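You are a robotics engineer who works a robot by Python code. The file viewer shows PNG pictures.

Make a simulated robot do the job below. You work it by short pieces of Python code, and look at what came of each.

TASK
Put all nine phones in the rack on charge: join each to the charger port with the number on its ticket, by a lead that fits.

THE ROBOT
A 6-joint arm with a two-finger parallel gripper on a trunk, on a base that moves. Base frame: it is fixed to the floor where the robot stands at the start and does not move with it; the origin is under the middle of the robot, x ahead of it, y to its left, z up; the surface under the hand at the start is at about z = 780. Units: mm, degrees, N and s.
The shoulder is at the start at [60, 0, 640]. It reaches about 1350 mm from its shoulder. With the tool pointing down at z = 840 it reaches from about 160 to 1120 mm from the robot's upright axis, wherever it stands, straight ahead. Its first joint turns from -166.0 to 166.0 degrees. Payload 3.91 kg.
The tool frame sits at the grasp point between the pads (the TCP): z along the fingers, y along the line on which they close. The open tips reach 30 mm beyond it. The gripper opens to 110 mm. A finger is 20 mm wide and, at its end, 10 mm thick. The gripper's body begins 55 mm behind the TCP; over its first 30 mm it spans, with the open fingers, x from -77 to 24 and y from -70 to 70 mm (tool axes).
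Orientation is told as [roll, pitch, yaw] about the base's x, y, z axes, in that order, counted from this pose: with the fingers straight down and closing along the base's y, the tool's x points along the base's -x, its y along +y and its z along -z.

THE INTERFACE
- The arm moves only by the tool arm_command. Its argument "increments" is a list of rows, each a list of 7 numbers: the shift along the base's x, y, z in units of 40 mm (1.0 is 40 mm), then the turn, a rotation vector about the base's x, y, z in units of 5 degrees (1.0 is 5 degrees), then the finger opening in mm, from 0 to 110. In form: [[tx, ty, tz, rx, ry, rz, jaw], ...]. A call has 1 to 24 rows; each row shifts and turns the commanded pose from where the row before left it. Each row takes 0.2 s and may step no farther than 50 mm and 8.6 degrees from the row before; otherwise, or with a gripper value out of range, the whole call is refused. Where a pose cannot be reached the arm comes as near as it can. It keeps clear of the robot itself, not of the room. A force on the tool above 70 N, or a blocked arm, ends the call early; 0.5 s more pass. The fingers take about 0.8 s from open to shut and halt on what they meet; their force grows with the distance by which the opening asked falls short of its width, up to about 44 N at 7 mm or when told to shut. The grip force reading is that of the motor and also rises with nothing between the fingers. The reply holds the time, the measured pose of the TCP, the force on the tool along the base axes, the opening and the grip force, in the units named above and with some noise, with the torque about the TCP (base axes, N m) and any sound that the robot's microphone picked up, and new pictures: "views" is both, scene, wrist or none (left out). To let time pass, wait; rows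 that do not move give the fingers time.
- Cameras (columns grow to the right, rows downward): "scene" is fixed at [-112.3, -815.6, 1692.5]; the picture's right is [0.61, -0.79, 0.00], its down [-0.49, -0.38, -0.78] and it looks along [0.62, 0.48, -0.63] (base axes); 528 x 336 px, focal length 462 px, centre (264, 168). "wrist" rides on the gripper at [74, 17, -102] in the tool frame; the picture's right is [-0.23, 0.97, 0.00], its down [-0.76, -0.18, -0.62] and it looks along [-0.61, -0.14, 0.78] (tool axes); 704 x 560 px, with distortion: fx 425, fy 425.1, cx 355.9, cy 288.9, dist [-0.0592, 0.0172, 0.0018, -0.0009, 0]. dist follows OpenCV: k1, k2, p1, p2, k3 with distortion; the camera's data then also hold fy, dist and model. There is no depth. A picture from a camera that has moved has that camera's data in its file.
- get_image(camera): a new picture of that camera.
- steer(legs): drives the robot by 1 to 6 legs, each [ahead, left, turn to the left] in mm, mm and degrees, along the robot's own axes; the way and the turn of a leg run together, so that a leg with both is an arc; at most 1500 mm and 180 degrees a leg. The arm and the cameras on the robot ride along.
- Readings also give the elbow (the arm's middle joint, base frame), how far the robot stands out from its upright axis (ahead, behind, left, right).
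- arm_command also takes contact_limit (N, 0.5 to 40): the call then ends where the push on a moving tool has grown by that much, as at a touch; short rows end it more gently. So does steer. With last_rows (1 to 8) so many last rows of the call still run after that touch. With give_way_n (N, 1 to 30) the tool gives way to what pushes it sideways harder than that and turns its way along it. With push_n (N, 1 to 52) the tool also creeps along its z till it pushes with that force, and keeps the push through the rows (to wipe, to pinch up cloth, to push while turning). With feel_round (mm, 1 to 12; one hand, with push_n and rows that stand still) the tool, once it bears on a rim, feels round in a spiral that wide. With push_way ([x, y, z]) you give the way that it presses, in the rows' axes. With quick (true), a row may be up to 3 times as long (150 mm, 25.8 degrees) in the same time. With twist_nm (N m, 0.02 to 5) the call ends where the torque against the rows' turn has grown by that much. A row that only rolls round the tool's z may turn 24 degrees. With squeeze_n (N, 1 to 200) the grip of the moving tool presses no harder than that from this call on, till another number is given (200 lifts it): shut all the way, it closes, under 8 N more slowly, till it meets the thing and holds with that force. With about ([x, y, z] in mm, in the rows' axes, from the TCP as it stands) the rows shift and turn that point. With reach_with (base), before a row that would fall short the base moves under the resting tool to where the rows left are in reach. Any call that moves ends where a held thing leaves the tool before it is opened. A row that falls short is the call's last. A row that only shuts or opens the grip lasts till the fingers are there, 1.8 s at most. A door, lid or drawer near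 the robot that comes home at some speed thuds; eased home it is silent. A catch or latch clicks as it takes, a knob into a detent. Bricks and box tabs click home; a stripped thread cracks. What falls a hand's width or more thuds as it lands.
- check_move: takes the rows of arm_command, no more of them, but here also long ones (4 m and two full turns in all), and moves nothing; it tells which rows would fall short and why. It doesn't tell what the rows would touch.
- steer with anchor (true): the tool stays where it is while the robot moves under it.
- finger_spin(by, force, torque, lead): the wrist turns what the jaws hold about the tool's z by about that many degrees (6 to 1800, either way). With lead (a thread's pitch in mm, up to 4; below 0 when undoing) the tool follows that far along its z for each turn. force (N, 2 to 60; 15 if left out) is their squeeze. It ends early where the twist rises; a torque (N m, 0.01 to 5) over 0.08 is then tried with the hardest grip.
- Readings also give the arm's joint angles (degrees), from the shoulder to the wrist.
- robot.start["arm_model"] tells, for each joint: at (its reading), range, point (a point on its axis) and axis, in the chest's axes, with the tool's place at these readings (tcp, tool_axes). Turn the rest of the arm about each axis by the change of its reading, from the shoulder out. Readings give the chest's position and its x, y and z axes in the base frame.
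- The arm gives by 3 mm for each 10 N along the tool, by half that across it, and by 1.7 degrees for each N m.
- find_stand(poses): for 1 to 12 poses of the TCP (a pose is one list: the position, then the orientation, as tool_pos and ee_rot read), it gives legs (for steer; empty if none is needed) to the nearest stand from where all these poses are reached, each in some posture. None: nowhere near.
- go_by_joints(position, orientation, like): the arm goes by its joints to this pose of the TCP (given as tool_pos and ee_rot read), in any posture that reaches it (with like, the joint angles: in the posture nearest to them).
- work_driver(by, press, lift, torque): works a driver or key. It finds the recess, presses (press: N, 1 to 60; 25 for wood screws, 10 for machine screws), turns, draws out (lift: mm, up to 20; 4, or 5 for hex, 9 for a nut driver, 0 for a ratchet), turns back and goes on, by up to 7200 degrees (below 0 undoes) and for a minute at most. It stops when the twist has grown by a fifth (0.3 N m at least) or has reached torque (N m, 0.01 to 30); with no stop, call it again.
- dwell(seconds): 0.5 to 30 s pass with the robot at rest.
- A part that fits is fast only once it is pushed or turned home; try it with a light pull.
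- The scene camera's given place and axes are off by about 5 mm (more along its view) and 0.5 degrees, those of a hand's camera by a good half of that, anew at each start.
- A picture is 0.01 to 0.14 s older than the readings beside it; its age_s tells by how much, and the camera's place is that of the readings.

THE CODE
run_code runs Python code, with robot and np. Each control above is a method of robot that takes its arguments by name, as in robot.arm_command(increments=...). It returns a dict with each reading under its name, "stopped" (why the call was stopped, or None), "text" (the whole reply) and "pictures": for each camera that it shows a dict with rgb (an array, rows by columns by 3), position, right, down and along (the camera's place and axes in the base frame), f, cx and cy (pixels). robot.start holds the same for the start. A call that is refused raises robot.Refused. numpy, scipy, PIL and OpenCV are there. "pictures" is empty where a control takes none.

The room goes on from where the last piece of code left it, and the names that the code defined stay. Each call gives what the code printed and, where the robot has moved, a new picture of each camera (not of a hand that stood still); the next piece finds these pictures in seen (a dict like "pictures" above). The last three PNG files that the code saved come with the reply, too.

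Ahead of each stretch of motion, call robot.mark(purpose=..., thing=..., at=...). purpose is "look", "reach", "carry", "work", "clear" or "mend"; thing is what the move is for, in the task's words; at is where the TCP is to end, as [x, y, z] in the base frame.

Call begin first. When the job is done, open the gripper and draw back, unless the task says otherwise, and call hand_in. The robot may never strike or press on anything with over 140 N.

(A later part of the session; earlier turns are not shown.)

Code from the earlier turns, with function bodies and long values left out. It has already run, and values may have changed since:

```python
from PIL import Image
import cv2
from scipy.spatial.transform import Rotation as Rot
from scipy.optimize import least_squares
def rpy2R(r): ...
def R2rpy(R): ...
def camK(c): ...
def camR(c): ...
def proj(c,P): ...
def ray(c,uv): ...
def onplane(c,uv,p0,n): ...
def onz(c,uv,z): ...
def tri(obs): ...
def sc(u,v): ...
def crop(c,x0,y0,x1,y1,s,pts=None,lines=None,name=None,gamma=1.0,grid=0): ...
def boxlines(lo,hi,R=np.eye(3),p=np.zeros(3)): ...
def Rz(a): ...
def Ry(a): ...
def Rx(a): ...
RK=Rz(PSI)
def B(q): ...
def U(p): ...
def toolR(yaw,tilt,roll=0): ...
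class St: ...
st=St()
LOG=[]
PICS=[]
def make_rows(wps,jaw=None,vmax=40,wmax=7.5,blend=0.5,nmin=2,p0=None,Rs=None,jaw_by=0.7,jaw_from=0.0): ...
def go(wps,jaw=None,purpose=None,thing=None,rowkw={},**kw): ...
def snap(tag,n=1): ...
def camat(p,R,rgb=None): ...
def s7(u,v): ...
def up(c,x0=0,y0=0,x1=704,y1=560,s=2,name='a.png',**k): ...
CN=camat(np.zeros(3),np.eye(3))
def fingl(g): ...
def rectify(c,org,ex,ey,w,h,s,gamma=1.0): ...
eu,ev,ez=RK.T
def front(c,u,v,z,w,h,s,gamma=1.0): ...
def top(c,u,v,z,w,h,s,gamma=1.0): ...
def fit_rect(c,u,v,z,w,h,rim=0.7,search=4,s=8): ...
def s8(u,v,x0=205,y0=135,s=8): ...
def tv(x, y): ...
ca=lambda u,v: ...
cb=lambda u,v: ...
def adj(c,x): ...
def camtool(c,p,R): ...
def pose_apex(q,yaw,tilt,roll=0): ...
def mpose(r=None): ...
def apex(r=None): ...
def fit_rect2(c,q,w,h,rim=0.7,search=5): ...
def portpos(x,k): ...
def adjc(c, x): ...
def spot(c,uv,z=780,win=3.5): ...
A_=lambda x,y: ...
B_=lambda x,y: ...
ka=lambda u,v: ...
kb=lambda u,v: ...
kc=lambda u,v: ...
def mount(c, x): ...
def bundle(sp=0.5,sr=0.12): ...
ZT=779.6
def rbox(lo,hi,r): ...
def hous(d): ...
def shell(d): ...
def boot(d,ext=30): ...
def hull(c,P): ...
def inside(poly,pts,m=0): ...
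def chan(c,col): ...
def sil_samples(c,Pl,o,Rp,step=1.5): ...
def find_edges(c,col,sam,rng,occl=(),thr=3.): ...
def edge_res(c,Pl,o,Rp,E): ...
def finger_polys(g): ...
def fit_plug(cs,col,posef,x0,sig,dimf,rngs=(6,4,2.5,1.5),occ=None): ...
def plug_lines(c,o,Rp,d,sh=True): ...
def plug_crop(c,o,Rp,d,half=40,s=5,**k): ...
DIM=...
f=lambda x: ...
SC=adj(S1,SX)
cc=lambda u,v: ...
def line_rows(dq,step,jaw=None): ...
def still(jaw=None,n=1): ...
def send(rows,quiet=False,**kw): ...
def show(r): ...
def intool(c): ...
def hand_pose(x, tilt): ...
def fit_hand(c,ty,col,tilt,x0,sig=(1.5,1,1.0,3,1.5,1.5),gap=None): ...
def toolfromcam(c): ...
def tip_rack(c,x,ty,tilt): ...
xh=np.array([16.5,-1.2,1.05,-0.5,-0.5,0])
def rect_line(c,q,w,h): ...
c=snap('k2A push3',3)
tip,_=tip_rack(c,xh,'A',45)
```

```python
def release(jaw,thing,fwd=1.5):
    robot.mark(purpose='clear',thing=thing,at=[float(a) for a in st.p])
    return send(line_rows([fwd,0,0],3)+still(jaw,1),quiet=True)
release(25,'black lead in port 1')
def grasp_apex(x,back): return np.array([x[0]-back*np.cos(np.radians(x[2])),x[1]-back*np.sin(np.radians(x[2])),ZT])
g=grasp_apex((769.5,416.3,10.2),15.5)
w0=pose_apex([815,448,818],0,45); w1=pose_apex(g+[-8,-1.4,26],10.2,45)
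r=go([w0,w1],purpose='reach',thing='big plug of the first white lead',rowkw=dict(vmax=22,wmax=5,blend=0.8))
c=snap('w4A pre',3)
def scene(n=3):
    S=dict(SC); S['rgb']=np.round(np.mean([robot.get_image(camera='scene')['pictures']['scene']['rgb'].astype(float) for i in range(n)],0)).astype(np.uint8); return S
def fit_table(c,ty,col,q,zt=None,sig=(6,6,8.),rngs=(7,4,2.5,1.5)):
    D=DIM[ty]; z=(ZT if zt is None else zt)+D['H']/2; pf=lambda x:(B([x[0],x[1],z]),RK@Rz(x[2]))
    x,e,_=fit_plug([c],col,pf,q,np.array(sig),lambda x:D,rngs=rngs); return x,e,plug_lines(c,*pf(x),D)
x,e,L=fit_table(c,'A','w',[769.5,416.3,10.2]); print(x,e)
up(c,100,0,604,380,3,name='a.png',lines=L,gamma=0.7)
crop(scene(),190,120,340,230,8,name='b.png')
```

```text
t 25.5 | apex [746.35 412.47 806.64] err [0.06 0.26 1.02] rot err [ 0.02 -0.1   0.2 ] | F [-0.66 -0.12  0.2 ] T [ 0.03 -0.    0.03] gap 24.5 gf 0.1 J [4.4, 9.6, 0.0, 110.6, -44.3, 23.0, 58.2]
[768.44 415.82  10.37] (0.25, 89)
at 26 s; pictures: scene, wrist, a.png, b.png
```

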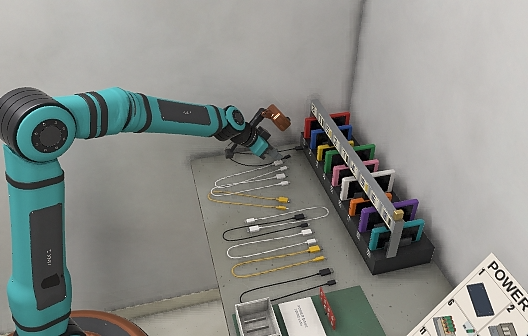

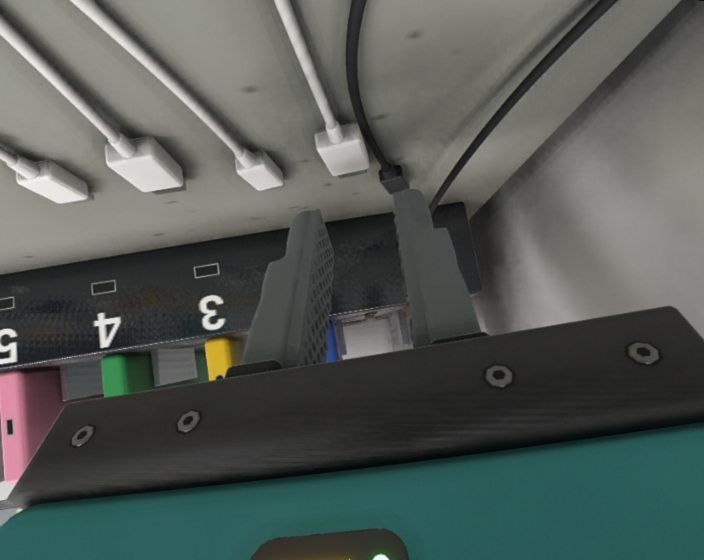

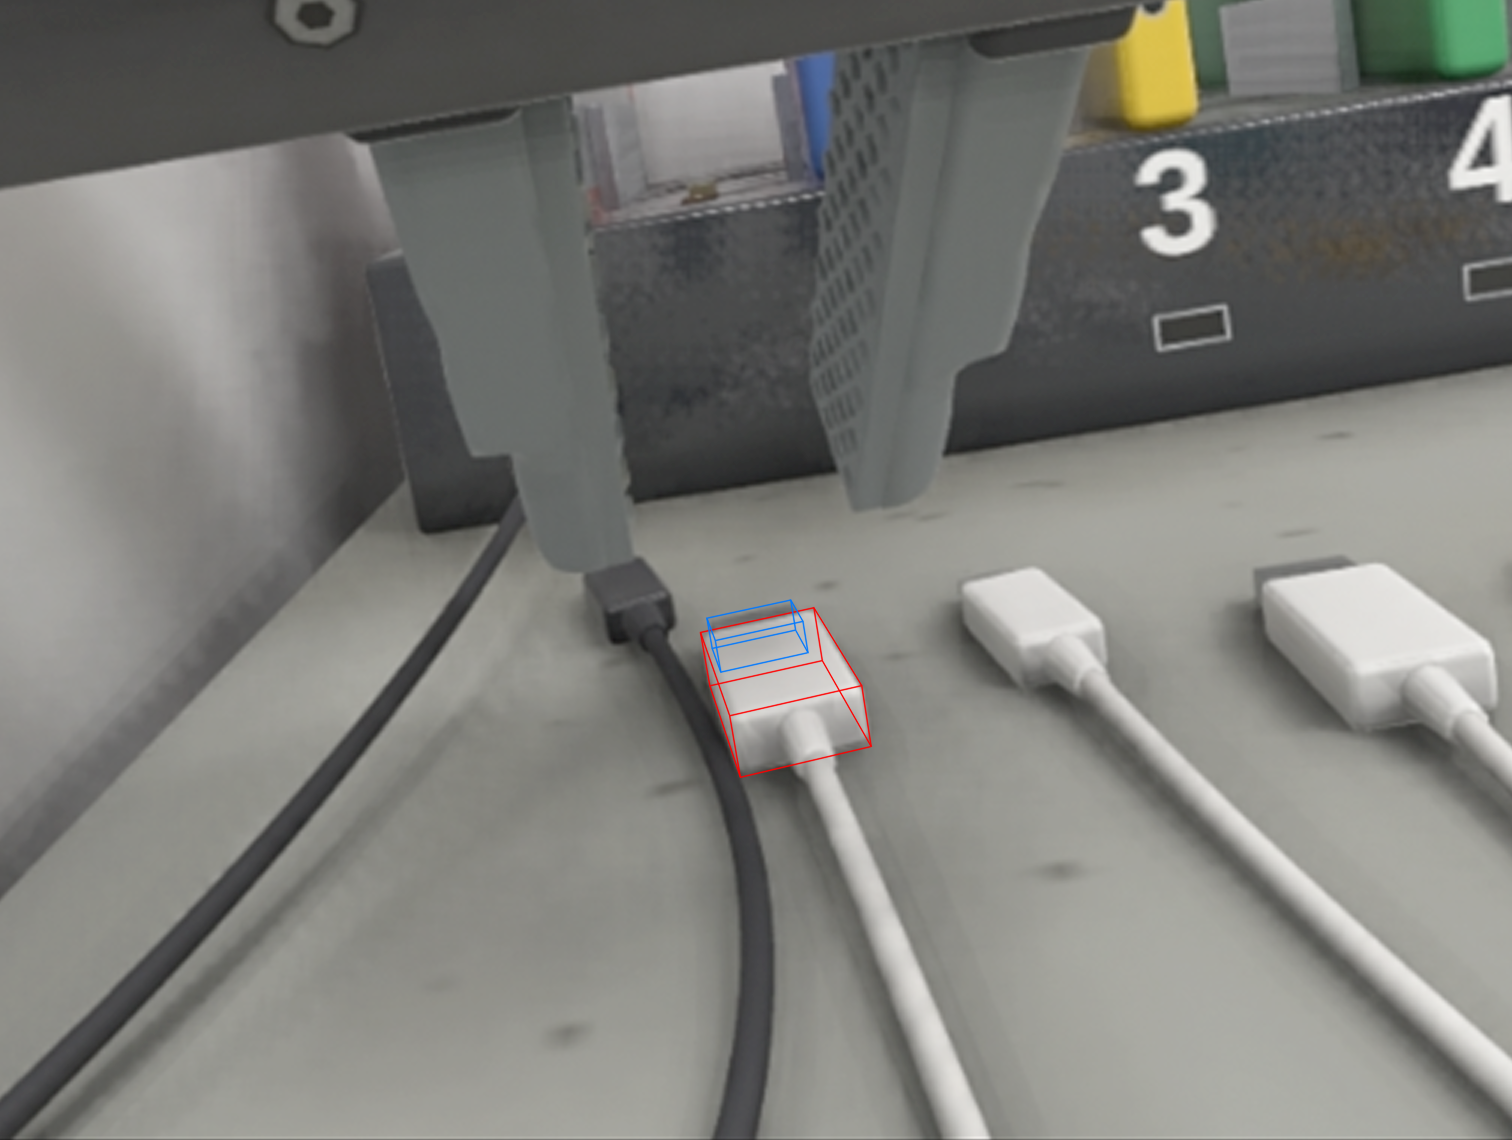

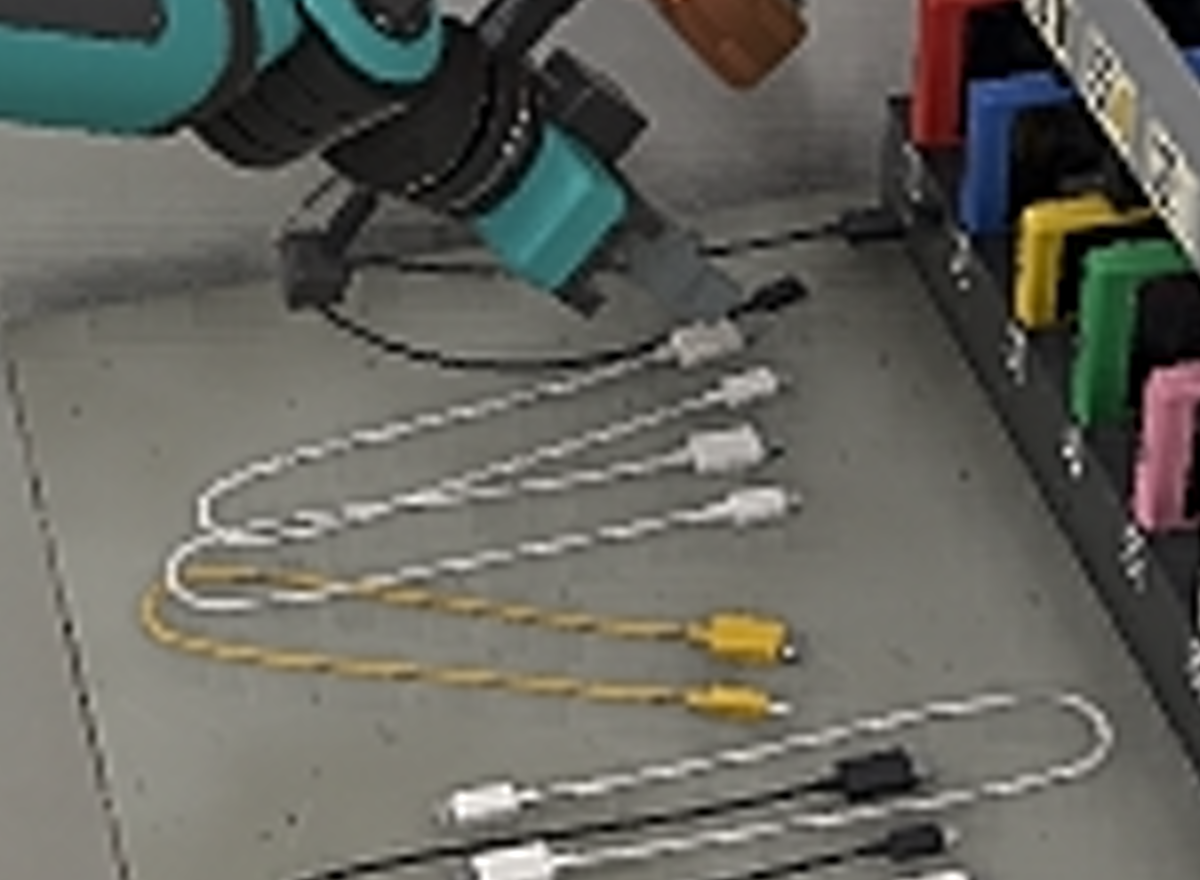

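```python
def topview(c,u,v,w,h,s,z=None,gamma=0.8,marks=(),step=20):
    o=np.ascontiguousarray(top(c,u,v,ZT+1.8 if z is None else z,w,h,s,gamma))
    f=lambda q:(int(round((w/2-(q[1]-v))*s*16-8)),int(round((h/2-(q[0]-u))*s*16-8)))
    for vv in range(int((v-w/2)//step+1)*step,int(v+w/2),step):
        X=f((u,vv))[0]//16; cv2.line(o,(X,0),(X,8),(255,255,0),1); cv2.putText(o,str(vv),(X-12,20),0,0.4,(255,255,0),1)
    for uu in range(int((u-h/2)//step+1)*step,int(u+h/2),step):
        Y=f((uu,v))[1]//16; cv2.line(o,(0,Y),(8,Y),(255,255,0),1); cv2.putText(o,str(uu),(10,Y+4),0,0.4,(255,255,0),1)
    for m in marks: cv2.polylines(o,[np.array([f(q) for q in m],np.int32)],True,(255,0,0),1,cv2.LINE_AA,4)
    return o
def foot(x,ty):
    D=DIM[ty]; R=Rz(x[2])[:2,:2]; return [np.array(x[:2])+R@np.array(a) for a in ((0,D['W']/2),(0,-D['W']/2),(-D['L'],-D['W']/2),(-D['L'],D['W']/2))]
xs,e,L=fit_table(c,'M','k',[805,447,25],sig=(10,10,15),rngs=(10,7,4,2.5,1.5)); print(xs,e)
Image.fromarray(topview(c,750,420,200,170,6,marks=[foot(x,'A'),foot(xs,'M')],step=10)).save('a.png')
```

```text
[803.78 440.03  18.77] (0.25, 29)
at 26 s; pictures: a.png
```

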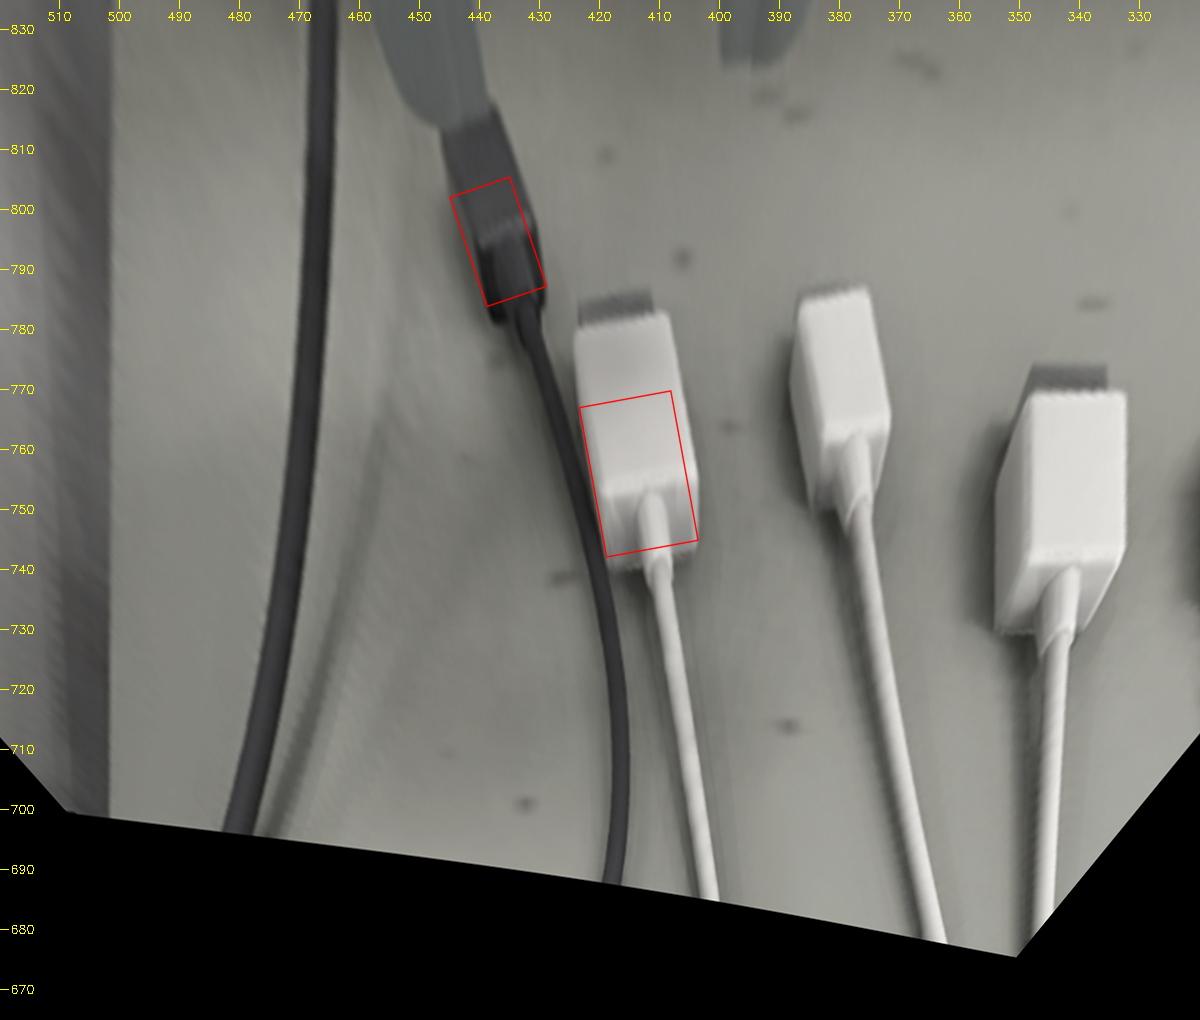

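```python
x=np.array([768.8,416.0,10.3])
g=grasp_apex(x,15.5)+[0.2,-1.0,0]
w0=pose_apex([g[0]-1,g[1],790.5],10.3,45)
r=go([w0],jaw=20.5,purpose='reach',thing='big plug of the first white lead',rowkw=dict(vmax=12))
c=snap('w4A low',2)
def cam_at_tool(c,r=None):
    """camera placed by the arm's own pose reading"""
    p,R=mpose(r); d=dict(c); d['position']=p+R@CAMT; M=camR(CN)@R.T; d['right'],d['down'],d['along']=M; return d
CAMT=CN['position'].copy()
def rel_plug(c,ty,col,tilt,x0,sig=(3,3,3,0.5,4,0.5)):
    D=DIM[ty]; x,e,Es=fit_plug([intool(c)],col,lambda x:hand_pose(x,tilt),x0,np.array(sig),lambda x:D,rngs=(7,4,2.5,1.5),occ=finger_polys(st.last['finger_gap'])); return x,e
xr,e=rel_plug(c,'A','w',45,[16.5,1,-8,0,0,0]); print(xr,e)
print(fit_table(cam_at_tool(c),'A','w',x,zt=779)[:2])
crop(c,280,120,440,260,6,lines=plug_lines(CN,*hand_pose(xr,45),DIM['A']),gamma=0.7,name='a.png')
```

```text
t 26.8 | apex [751.86 412.2  792.22] err [-0.9   0.02  1.72] rot err [-0.07 -0.01 -0.07] | F [0.16 0.62 0.2 ] T [ 0.01  0.02 -0.01] gap 20.9 gf 0.1 J [4.7, 10.7, 0.0, 110.8, -46.1, 21.9, 60.0]
[14.81 -1.04 -7.65 -0.68  0.06 -0.03] (0.23, 88)
(array([771.61, 414.47,  11.93]), (0.39, 86))
at 27 s; pictures: scene, wrist, a.png
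```

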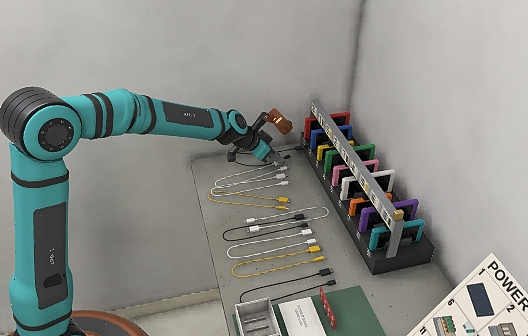

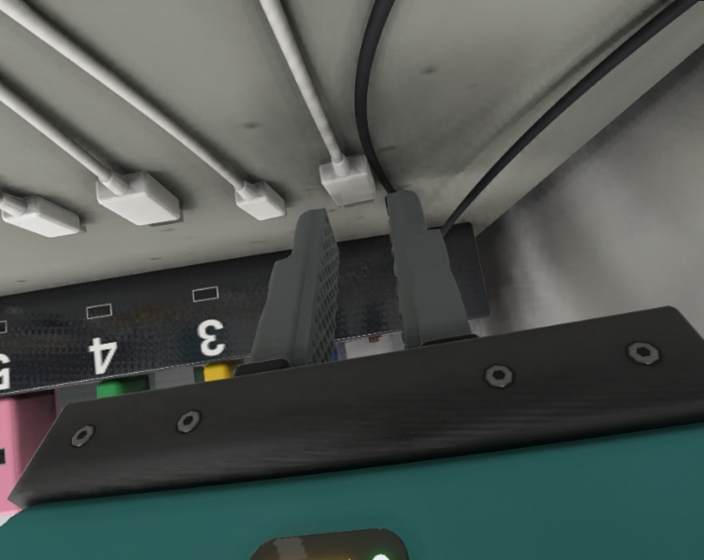

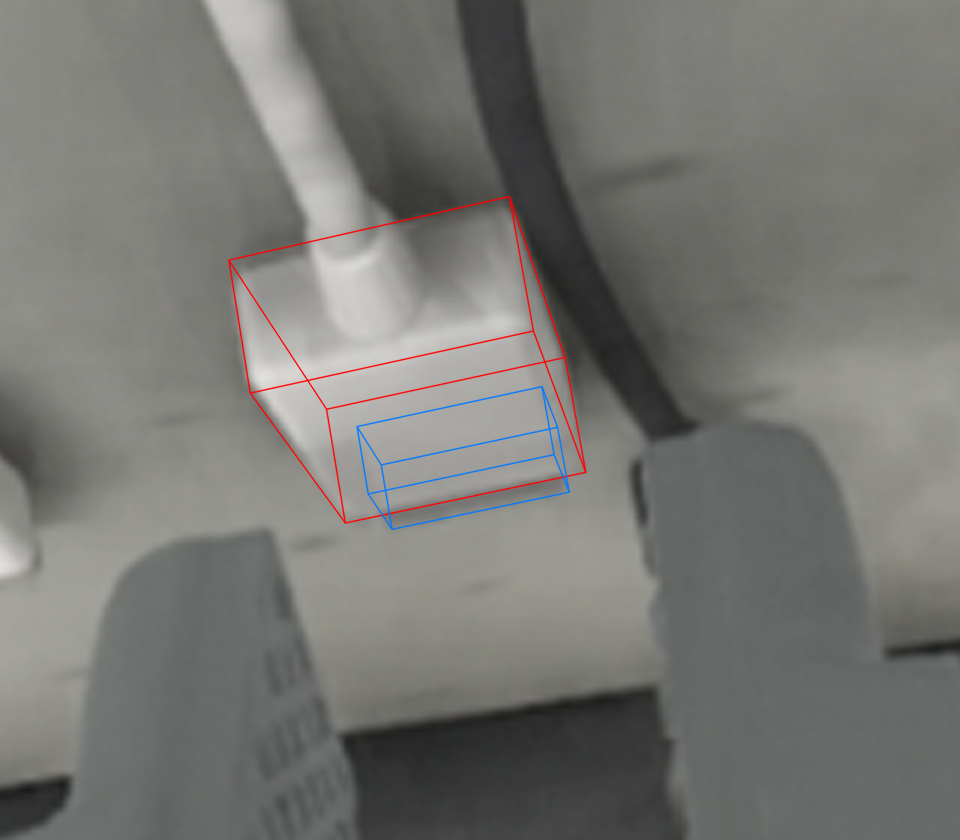

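```python
_snap=snap
def snap(tag,n=1):
    c=_snap(tag,n); c['r']={k:v for k,v in st.last.items() if k!='pictures'}; return c
tm={'look1':3.1,'k2A pre':5.9,'k2A pre2':7.0,'k2A low':8.5,'k2A grip':11.3,'k2A preins':13.2,'k2A touch':15.6,'k2A push':17.3,'k2A push2':20.3,'k2A push3':21.6,'w4A pre':25.5,'w4A low':26.8}
for pc in PICS:
    if pc['tag'] in tm: pc['r']=[l[2] for l in LOG if abs(l[2]['clock']-tm[pc['tag']])<0.05][0]
PORT=lambda k:np.array([854.5,451.2-62*(k-1),798.3])
def ports_in(c,ks,search=5,smin=0.8):
    out={}
    for k in ks:
        px=proj(c,B(PORT(k)))[0]
        if not(15<px[0]<690 and 10<px[1]<400) or ((B(PORT(k))-c['position'])@c['along'])<0.62*np.linalg.norm(B(PORT(k))-c['position']): continue
        q,s_,px=fit_rect2(c,PORT(k),12.7,5.2,search=search)
        if s_>smin: out[k]=(q,px)
    return out
for pc in PICS[1:]:
    a=ports_in(pc,range(1,10)); ca_=cam_at_tool(pc,pc['r']); ks=list(a)
    da=np.array([a[k][0]-PORT(k) for k in ks]); db=np.array([U(onplane(ca_,a[k][1],B(PORT(k)),eu)[0])-PORT(k) for k in ks])
    cc_=dict(pc); cc_['position']=pc['cmd_p']+pc['cmd_R']@CAMT; cc_['right'],cc_['down'],cc_['along']=camR(CN)@pc['cmd_R'].T
    dc=np.array([U(onplane(cc_,a[k][1],B(PORT(k)),eu)[0])-PORT(k) for k in ks])
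    p,R=mpose(pc['r'])
    print(pc['tag'].ljust(11),ks,'cam',da.mean(0)[1:],'arm',db.mean(0)[1:],'cmd',dc.mean(0)[1:],'| cam in tool',R.T@(pc['position']-p),np.degrees(Rot.from_matrix(R.T@toolfromcam(pc)[1]).as_rotvec()))
```

```text
look1       [1, 2, 3, 4, 5, 6, 7, 8, 9] cam [-1.74 -0.11] arm [-1.02 -0.77] cmd [-0.77 -1.78] | cam in tool [  73.79   15.06 -101.85] [0.08 0.02 0.05]
k2A pre     [1, 2, 3, 4, 5] cam [0.74 0.7 ] arm [ 0.62 -0.06] cmd [-2.04 -1.55] | cam in tool [  73.27   15.82 -102.56] [0.08 0.12 0.08]
k2A pre2    [1, 2, 3, 4] cam [0.7  0.92] arm [-1.45  0.56] cmd [-0.43 -2.41] | cam in tool [  74.36   18.14 -103.14] [0.03 0.08 0.01]
k2A low     [2, 3] cam [1.45 1.95] arm [-0.08  0.06] cmd [ 1.11 -0.24] | cam in tool [  72.91   15.94 -102.32] [-0.02 -0.03 -0.1 ]
k2A grip    [2, 3] cam [-0.25  1.2 ] arm [-0.39 -0.96] cmd [-0.   -0.81] | cam in tool [  73.4    15.93 -103.55] [ 0.06 -0.02 -0.02]
k2A preins  [1, 2, 3, 4] cam [-0.03 -0.03] arm [-0.35  0.53] cmd [-0.8  0.6] | cam in tool [  75.26   16.98 -102.04] [ 0.21 -0.01  0.13]
k2A touch   [2, 3] cam [-0.5  1.4] arm [-0.67 -0.72] cmd [-1.64 -0.59] | cam in tool [  72.56   16.09 -102.89] [ 0.22 -0.    0.21]
k2A push    [2, 3] cam [-0.2 -0.4] arm [-1.49  0.2 ] cmd [-2.34 -0.62] | cam in tool [  74.05   15.69 -100.28] [ 0.01 -0.    0.12]
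k2A push2   [2, 3] cam [0.45 1.55] arm [-0.47 -0.65] cmd [-1.37 -0.6 ] | cam in tool [  72.9    15.94 -102.67] [ 0.11 -0.08  0.01]
k2A push3   [2, 3] cam [0.45 1.5 ] arm [-0.33 -0.56] cmd [1.84 0.94] | cam in tool [  72.89   15.98 -102.73] [ 0.13 -0.03  0.03]
w4A pre     [3, 4] cam [0.55 0.  ] arm [-0.41  0.44] cmd [-1.34 -0.86] | cam in tool [  74.51   17.47 -101.12] [0.31 0.07 0.05]
w4A low     [3, 4] cam [0.05 0.  ] arm [-1.81  0.59] cmd [-1.19 -1.12] | cam in tool [  73.51   17.13 -100.84] [0.07 0.12 0.17]
at 27 s; pictures: none, as the robot has not moved
```

```python
def ahead(yaw,a,l,z): return Rz(yaw)@np.array([a,l,z],float)
r=send(line_rows(ahead(10.3,0.3,-1.4,-8.6),3),contact_limit=3)
r=send(still(0,2))
c=snap('w4A grip',3)
def fit_hand(c,ty,col,tilt,x0,sig=(1.0,1,2.0,2.5,1.0,1.0),gap=None,rngs=(5,3,2,1.5)):
    ct=intool(c); D=DIM[ty]
    x,e,Es=fit_plug([ct],col,lambda x:hand_pose(x,tilt),x0,np.array(sig),lambda x:D,rngs=rngs,occ=finger_polys(gap or D['W']-0.5))
    return x,e,Es[0]
xh,e,E=fit_hand(c,'A','w',45,[15.5,-0.3,0.2,0,0,0]); print(xh,e)
crop(c,290,140,430,260,8,lines=plug_lines(CN,*hand_pose(xh,45),DIM['A']),pts=[e[4] for e in E],gamma=0.8,name='a.png')
```

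```text
t 27.8 | apex [752.83 413.06 782.42] err [-0.47  2.21  0.52] rot err [-0.07 -0.01 -0.07] | F [-1.1  -0.71  1.8 ] T [ 0.07 -0.01 -0.01] gap 20.9 gf 0.2 J [4.9, 11.0, 0.0, 111.3, -47.6, 21.2, 61.6]
t 28.5 | apex [752.98 412.73 782.52] err [-0.31  1.83  0.62] rot err [ 0. -0. -0.] | F [ 0.68 -0.24  1.2 ] T [-0.01 -0.01  0.02] gap 14.7 gf 44.2 J [4.9, 11.0, 0.0, 111.3, -47.5, 21.1, 61.5]
    mean force: [0.21, -0.56, 1.93]
[13.23 -0.12  0.97 -0.82 -0.64 -1.81] (0.25, 54)
at 29 s; pictures: scene, wrist, a.png
```

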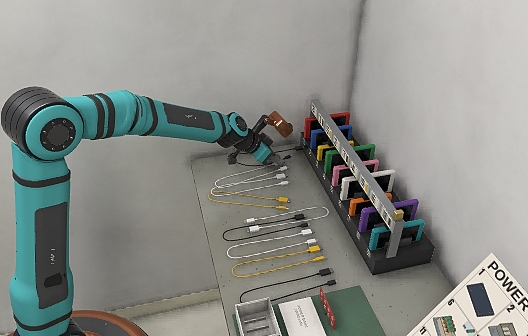

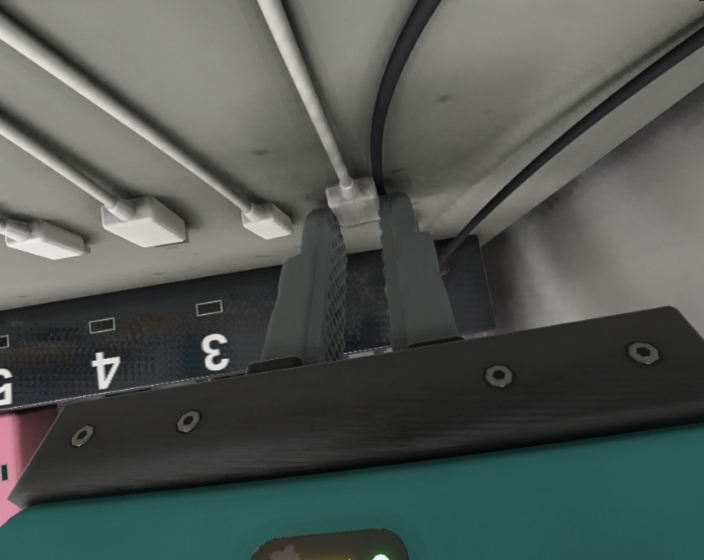

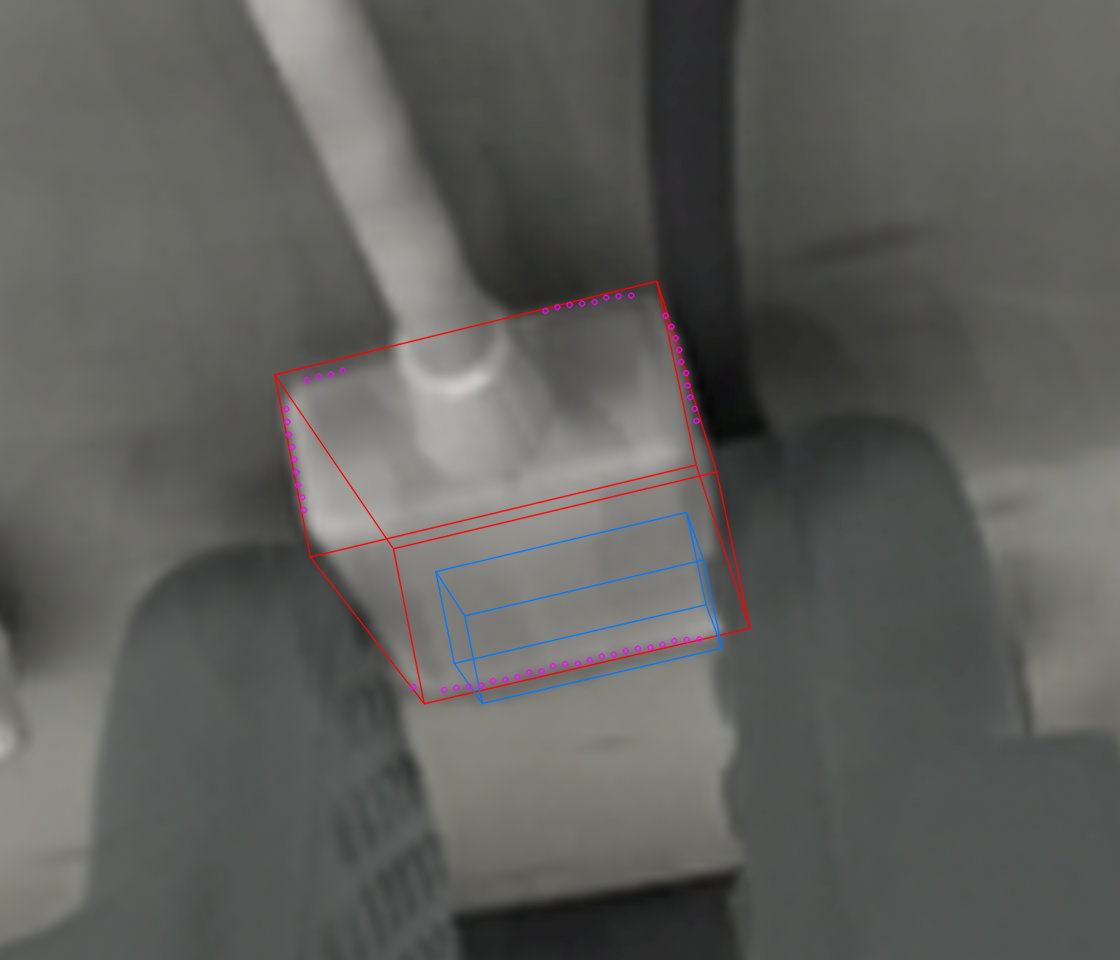

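```python
def port_target(k,xh,ty,off):  # apex place for the tip to be off mm before port k
    return PORT(k)-np.array([xh[0]+DIM[ty]['sl']+off,0,xh[2]])
xh=np.array([15.0,-0.1,0.45,-0.5,-0.3,0])
w0=pose_apex([760,411,795],9,45); w1=pose_apex(port_target(2,xh,'A',22),-0.3,45); w2=pose_apex(port_target(2,xh,'A',8),-0.3,45)
r=go([w0,w1,w2],purpose='carry',thing='big plug of the first white lead to port 2',rowkw=dict(vmax=14,wmax=4,blend=0.8))
c=snap('w4A preins',4)
def rack_cam(c,ks=range(1,10),verbose=True):
    """camera pose from the arm's reading, refined on the ports in view"""
    c0=cam_at_tool(c,c['r']); a=ports_in(c0,ks,smin=0.86)
    def f(x):
        cc_=adjc(c0,x); return np.r_[np.concatenate([(proj(cc_,B(PORT(k)))[0]-a[k][1])/0.25 for k in a]+[[]]),x[:3]/0.8,x[3:]/0.2]
    s=least_squares(f,np.zeros(6))
    if verbose: print('ports',list(a),'corr',U(s.x[:3]),U(s.x[3:]),'res',np.round(s.fun[:-6]*0.25,2))
    return adjc(c0,s.x)
cr=rack_cam(c,[1,3,4,5])
x2,e,E=fit_hand(c,'A','w',45,xh); print(x2,e)
tip,Rt=tip_rack(cr,xh,'A',45); print('to go',PORT(2)-tip)
o,Rp=hand_pose(xh,45)
o1=crop(c,310,170,400,250,10,lines=plug_lines(CN,o,Rp,DIM['A'])+[(rect_line(cr,PORT(2),12.7,5.2),(0,255,0))],gamma=0.7); o2=crop(c,310,170,400,250,10,gamma=0.7,grid=10)
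Image.fromarray(np.hstack([o1,o2])).save('a.png')
crop(c,440,120,660,260,7,gamma=0.6,name='b.png',grid=20)
```

```text
t 30.6 | apex [822.98 391.27 797.97] err [-0.22  2.15  0.17] rot err [-0.14  0.2  -0.04] | F [-0.72  0.46 -0.9 ] T [-0.01 -0.01  0.01] gap 14.6 gf 43.7 J [7.3, 15.8, 0.0, 102.9, -47.6, 28.9, 66.2]
ports [3, 4] corr [0.18 0.09 0.31] [-0.01 -0.02  0.02] res [ 0.    0.02  0.01 -0.01]
[12.63 -0.01  1.49  0.51 -0.51  0.14] (0.24, 54)
to go [ 8.13 -1.89 -0.29]
at 31 s; pictures: scene, wrist, a.png, b.png
```

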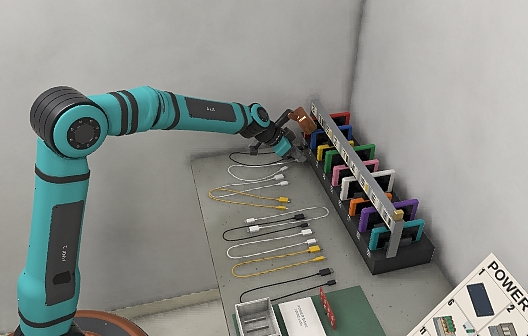

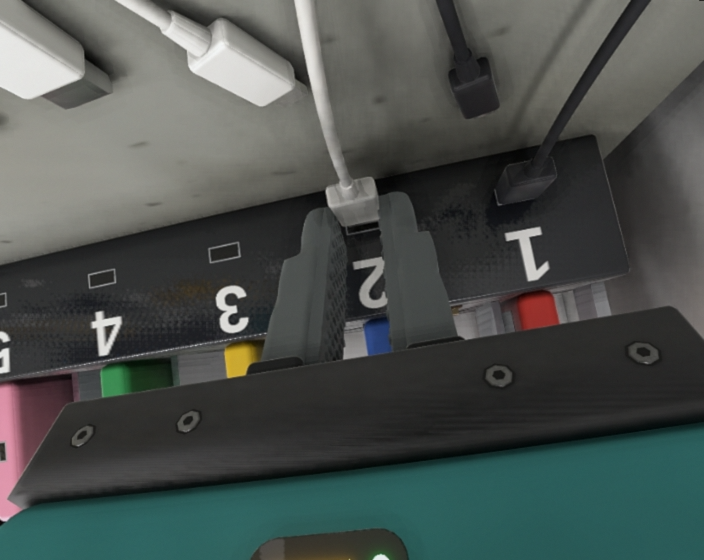

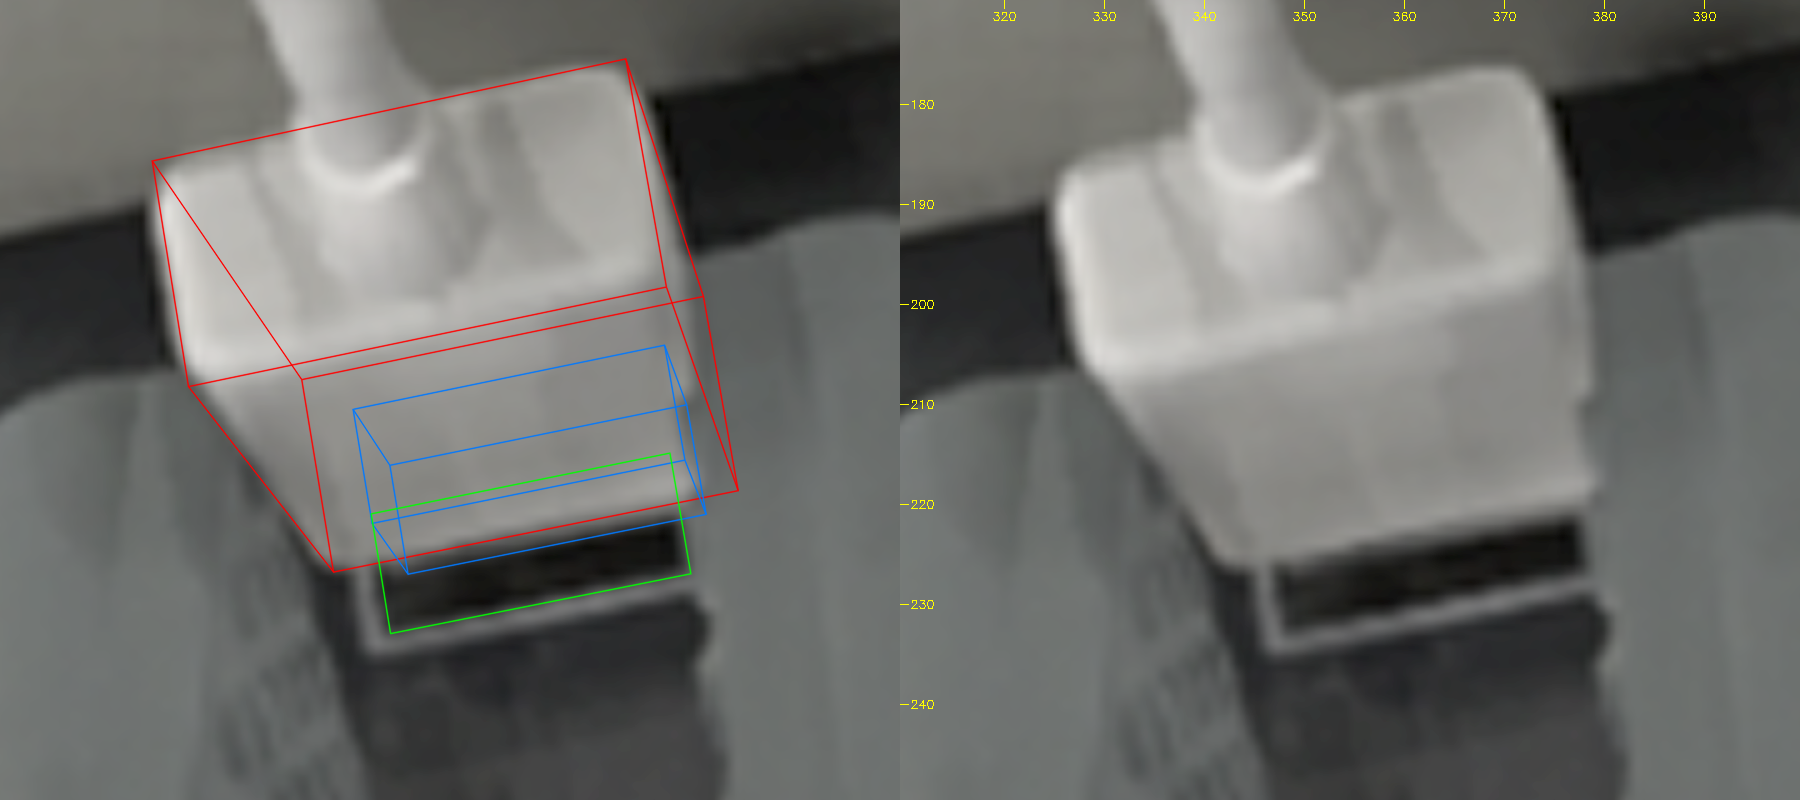

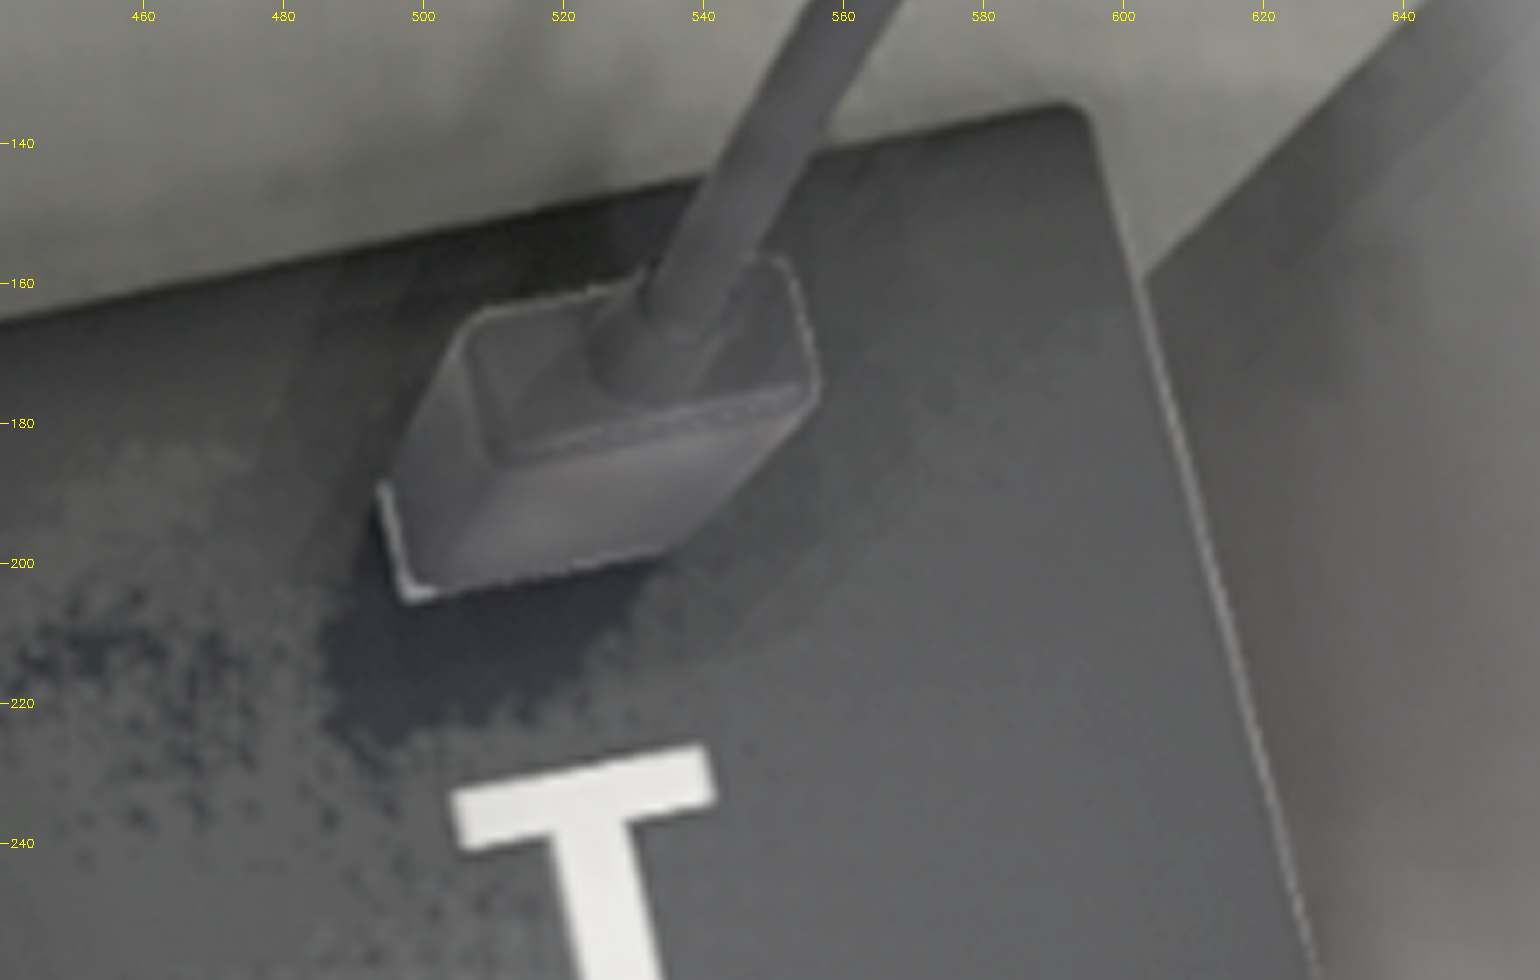

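```python
ims=[]
for gap in (0,2,4):
    o=B(PORT(1)-[gap,0,0]); ims.append(crop(cr,485,145,565,215,7.5,lines=plug_lines(cr,o,RK,DIM['A'],sh=False)+[(rect_line(cr,PORT(1),14.1,6.6),(0,255,0))],gamma=0.55))
Image.fromarray(np.hstack(ims)).save('a.png')
S=scene(6); ims=[]
for gap in (0,3):
    o=B(PORT(1)-[gap,0,0]); ims.append(crop(S,285,135,315,160,25,lines=plug_lines(S,o,RK,DIM['A'],sh=False),gamma=0.6))
Image.fromarray(np.hstack(ims)).save('b.png')
```

```text
at 31 s; pictures: a.png, b.png
```

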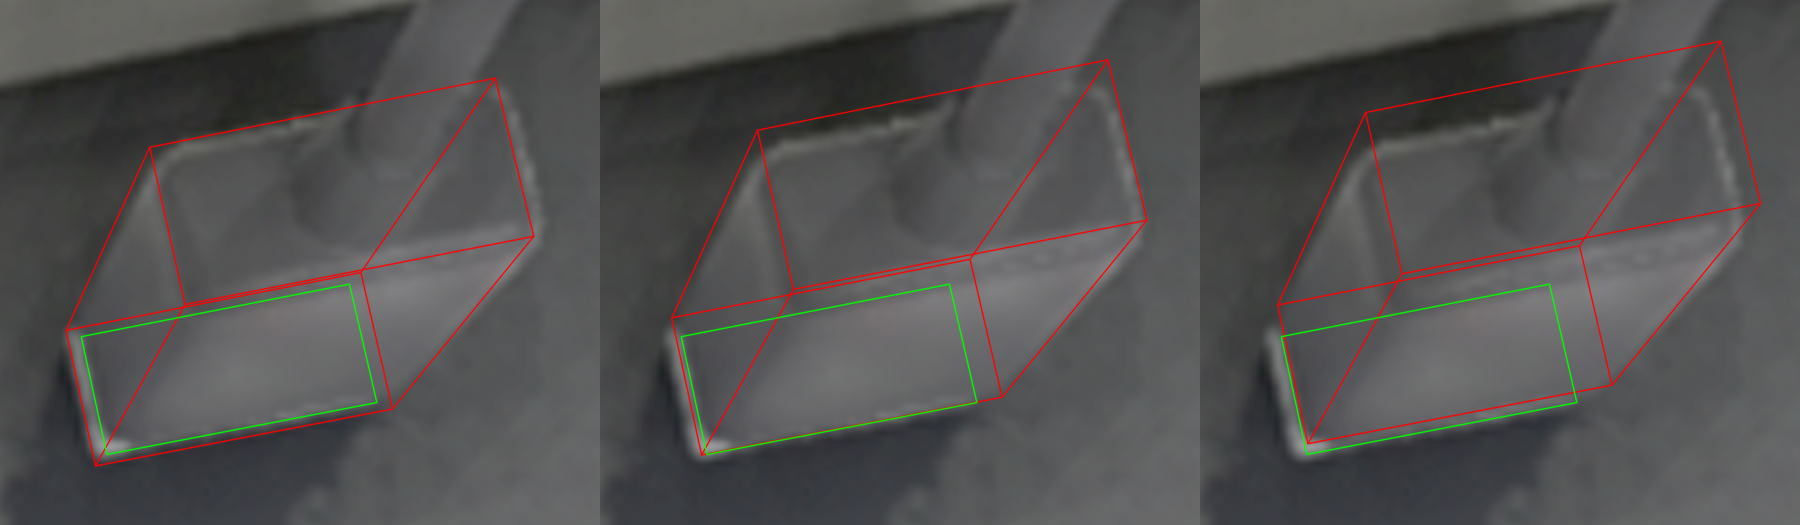

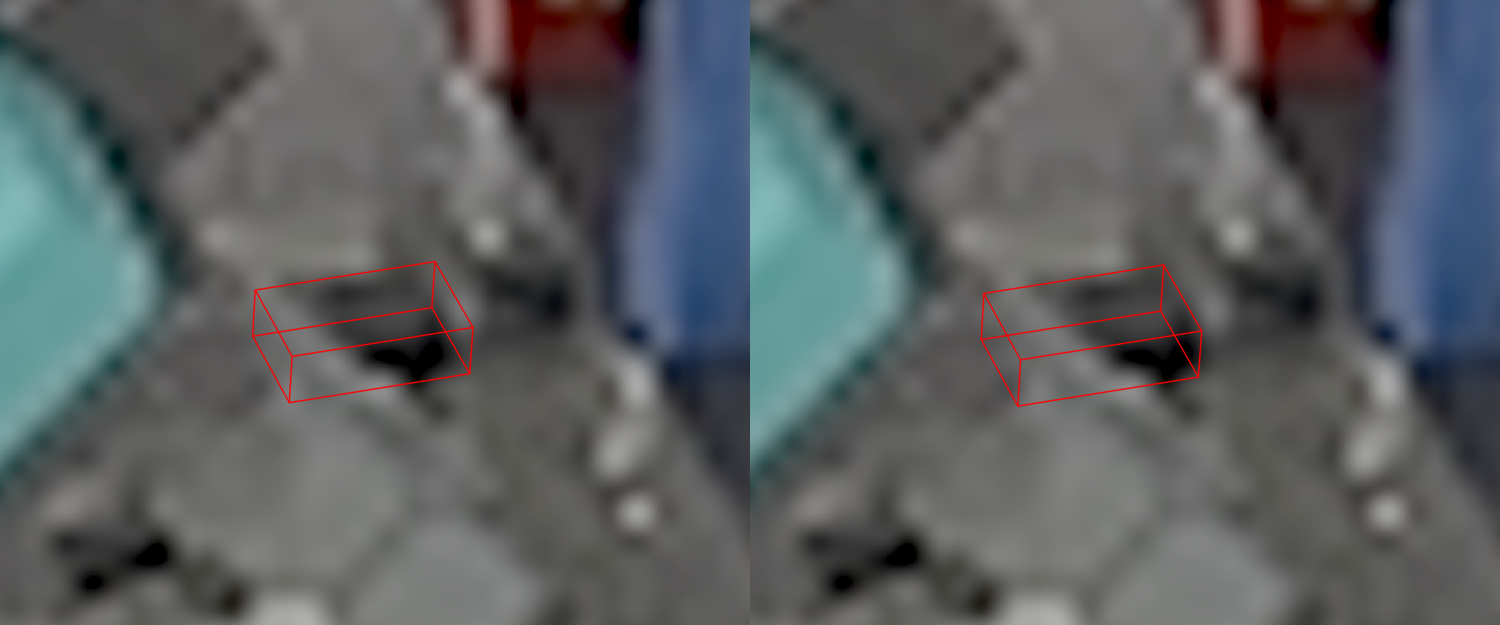

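```python
robot.mark(purpose='work',thing='push the first white lead into port 2',at=[float(a) for a in st.p+B([16,-2,0])])
a0=apex()
r=send(line_rows([4,-1.9,-0.3],2)+line_rows([16,0,0],2),contact_limit=14)
c=snap('w4A push',3); cr=rack_cam(c,[3,4,5]); tip,Rt=tip_rack(cr,xh,'A',45); print('to go',PORT(2)-tip,'moved',apex()-a0)
crop(c,310,170,400,250,8,gamma=0.7,grid=10,name='a.png')
```

```text
t 33.6 | apex [837.88 388.92 797.97] err [0.   1.7  0.57] rot err [-0.14  0.6  -0.04] | F [-2.55  2.21  0.6 ] T [-0.   -0.03 -0.01] gap 14.6 gf 43.8 J [8.0, 16.9, 0.0, 101.3, -45.6, 29.1, 63.8]
    heard: snap | stopped in row 11: the force on the tool changed by as much as was asked; the commanded pose now lies on the row's line, as far along as the tool got
ports [3, 4] corr [-0.04  0.93  0.26] [ 0.04 -0.01 -0.07] res [ 0.11  0.02 -0.08 -0.01]
to go [-6.54 -0.34 -0.07] moved [14.9  -2.35  0.  ]
at 34 s; pictures: scene, wrist, a.png
```

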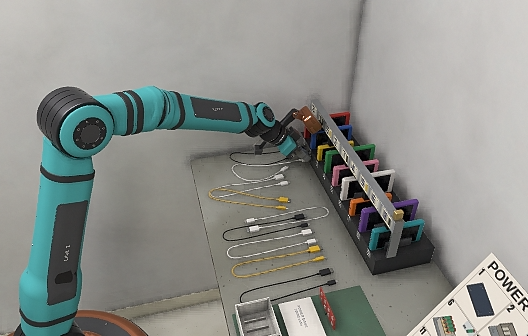

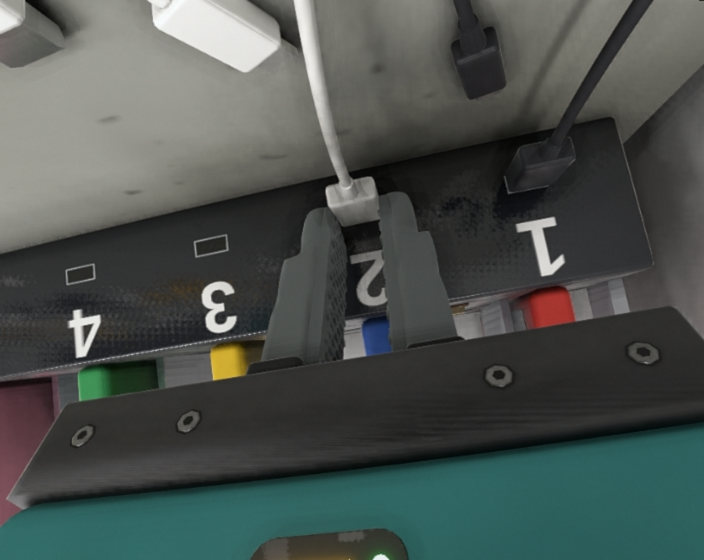

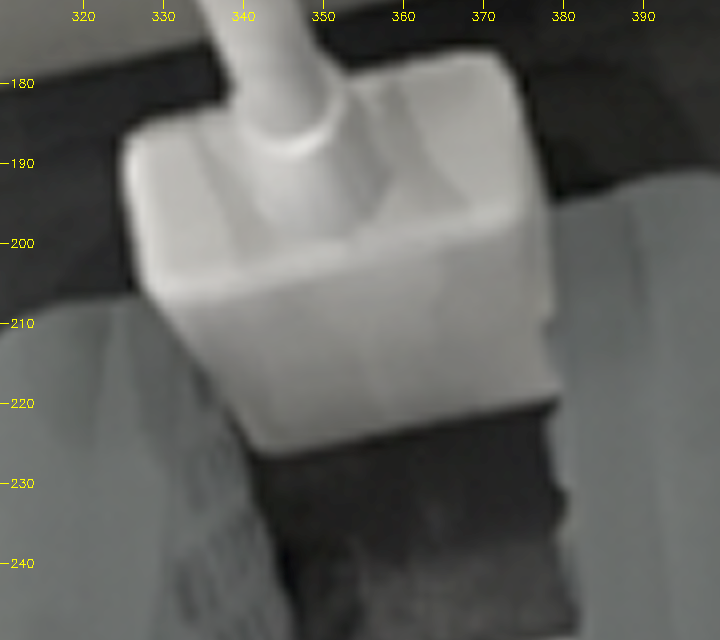

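```python
for l in LOG:
    t=l[2]['text']; print(l[2]['clock'],[x for x in t.split('\n') if 'heard' in x or 'sound' in x], apex(l[2]),U(l[2]['wrist_force']))
print(st.last['text'])
```

```text
3.1 [] [675.45 191.9  932.27] [0.82 0.24 1.  ]
5.9 [] [732.72 466.58 832.44] [ -4.45 -18.45   8.5 ]
7.0 [] [734.9  460.78 826.19] [-0.12  0.16  0.3 ]
8.5 [] [761.45 479.09 792.28] [ 0.46 -0.78 -0.5 ]
10.5 [] [762.75 480.42 780.65] [0.64 0.48 0.9 ]
11.3 [] [763.02 480.41 780.7 ] [-0.86 -0.52  2.  ]
13.2 [] [809.89 451.56 795.72] [-1.26 -0.33  0.  ]
15.6 [] [831.91 451.82 797.42] [-1.3   0.39  0.3 ]
17.3 [] [832.05 451.37 797.49] [-5.45  1.39  0.1 ]
18.0 [] [831.84 450.52 795.92] [0.42 0.44 0.1 ]
20.3 [] [837.98 450.74 796.62] [-4.58 -0.09 -1.6 ]
21.6 [] [838.09 450.77 796.65] [-16.68  -3.    -1.1 ]
22.9 [] [838.09 450.77 796.49] [ 3.43  1.1  -0.3 ]
23.6 [] [837.49 450.07 797.49] [ 0.2 -0.1 -0.5]
25.5 [] [746.35 412.47 806.64] [-0.66 -0.12  0.2 ]
26.8 [] [751.86 412.2  792.22] [0.16 0.62 0.2 ]
27.8 [] [752.83 413.06 782.42] [-1.1  -0.71  1.8 ]
28.5 [] [752.98 412.73 782.52] [ 0.68 -0.24  1.2 ]
30.6 [] [822.98 391.27 797.97] [-0.72  0.46 -0.9 ]
33.6 ['heard: snap'] [837.88 388.92 797.97] [-2.55  2.21  0.6 ]
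clock: 33.6
tool_pos: [891.6, -188.3, 826.4]
ee_rot: [-0.2, -44.4, -37.4]
wrist_force: [-0.7, 3.3, 0.6]
ft_torque: [-0.02, -0.02, -0.01]
finger_gap: 14.6
finger_force: 43.8
joint angles: [8.0, 16.9, 0.0, 101.3, -45.6, 29.1, 63.8]
elbow: [275.3, -31.8, 1196.6]
joints allow a turn about the tool's z of: [100.0, -230.0]
robot x, y, heading: [-0.3, 1.4, -0.3]
stands out: [952.0, 305.0, 305.0, 305.0]
chest position: [63.4, 0.0, 640.2]
chest axes: [[1.0, -0.0002, -0.0043], [0.0002, 1.0, 0.0003], [0.0043, -0.0003, 1.0]]
heard: snap
stopped in row 11: the force on the tool changed by as much as was asked; the commanded pose now lies on the row's line, as far along as the tool got
at 34 s; pictures: none, as the robot has not moved
```

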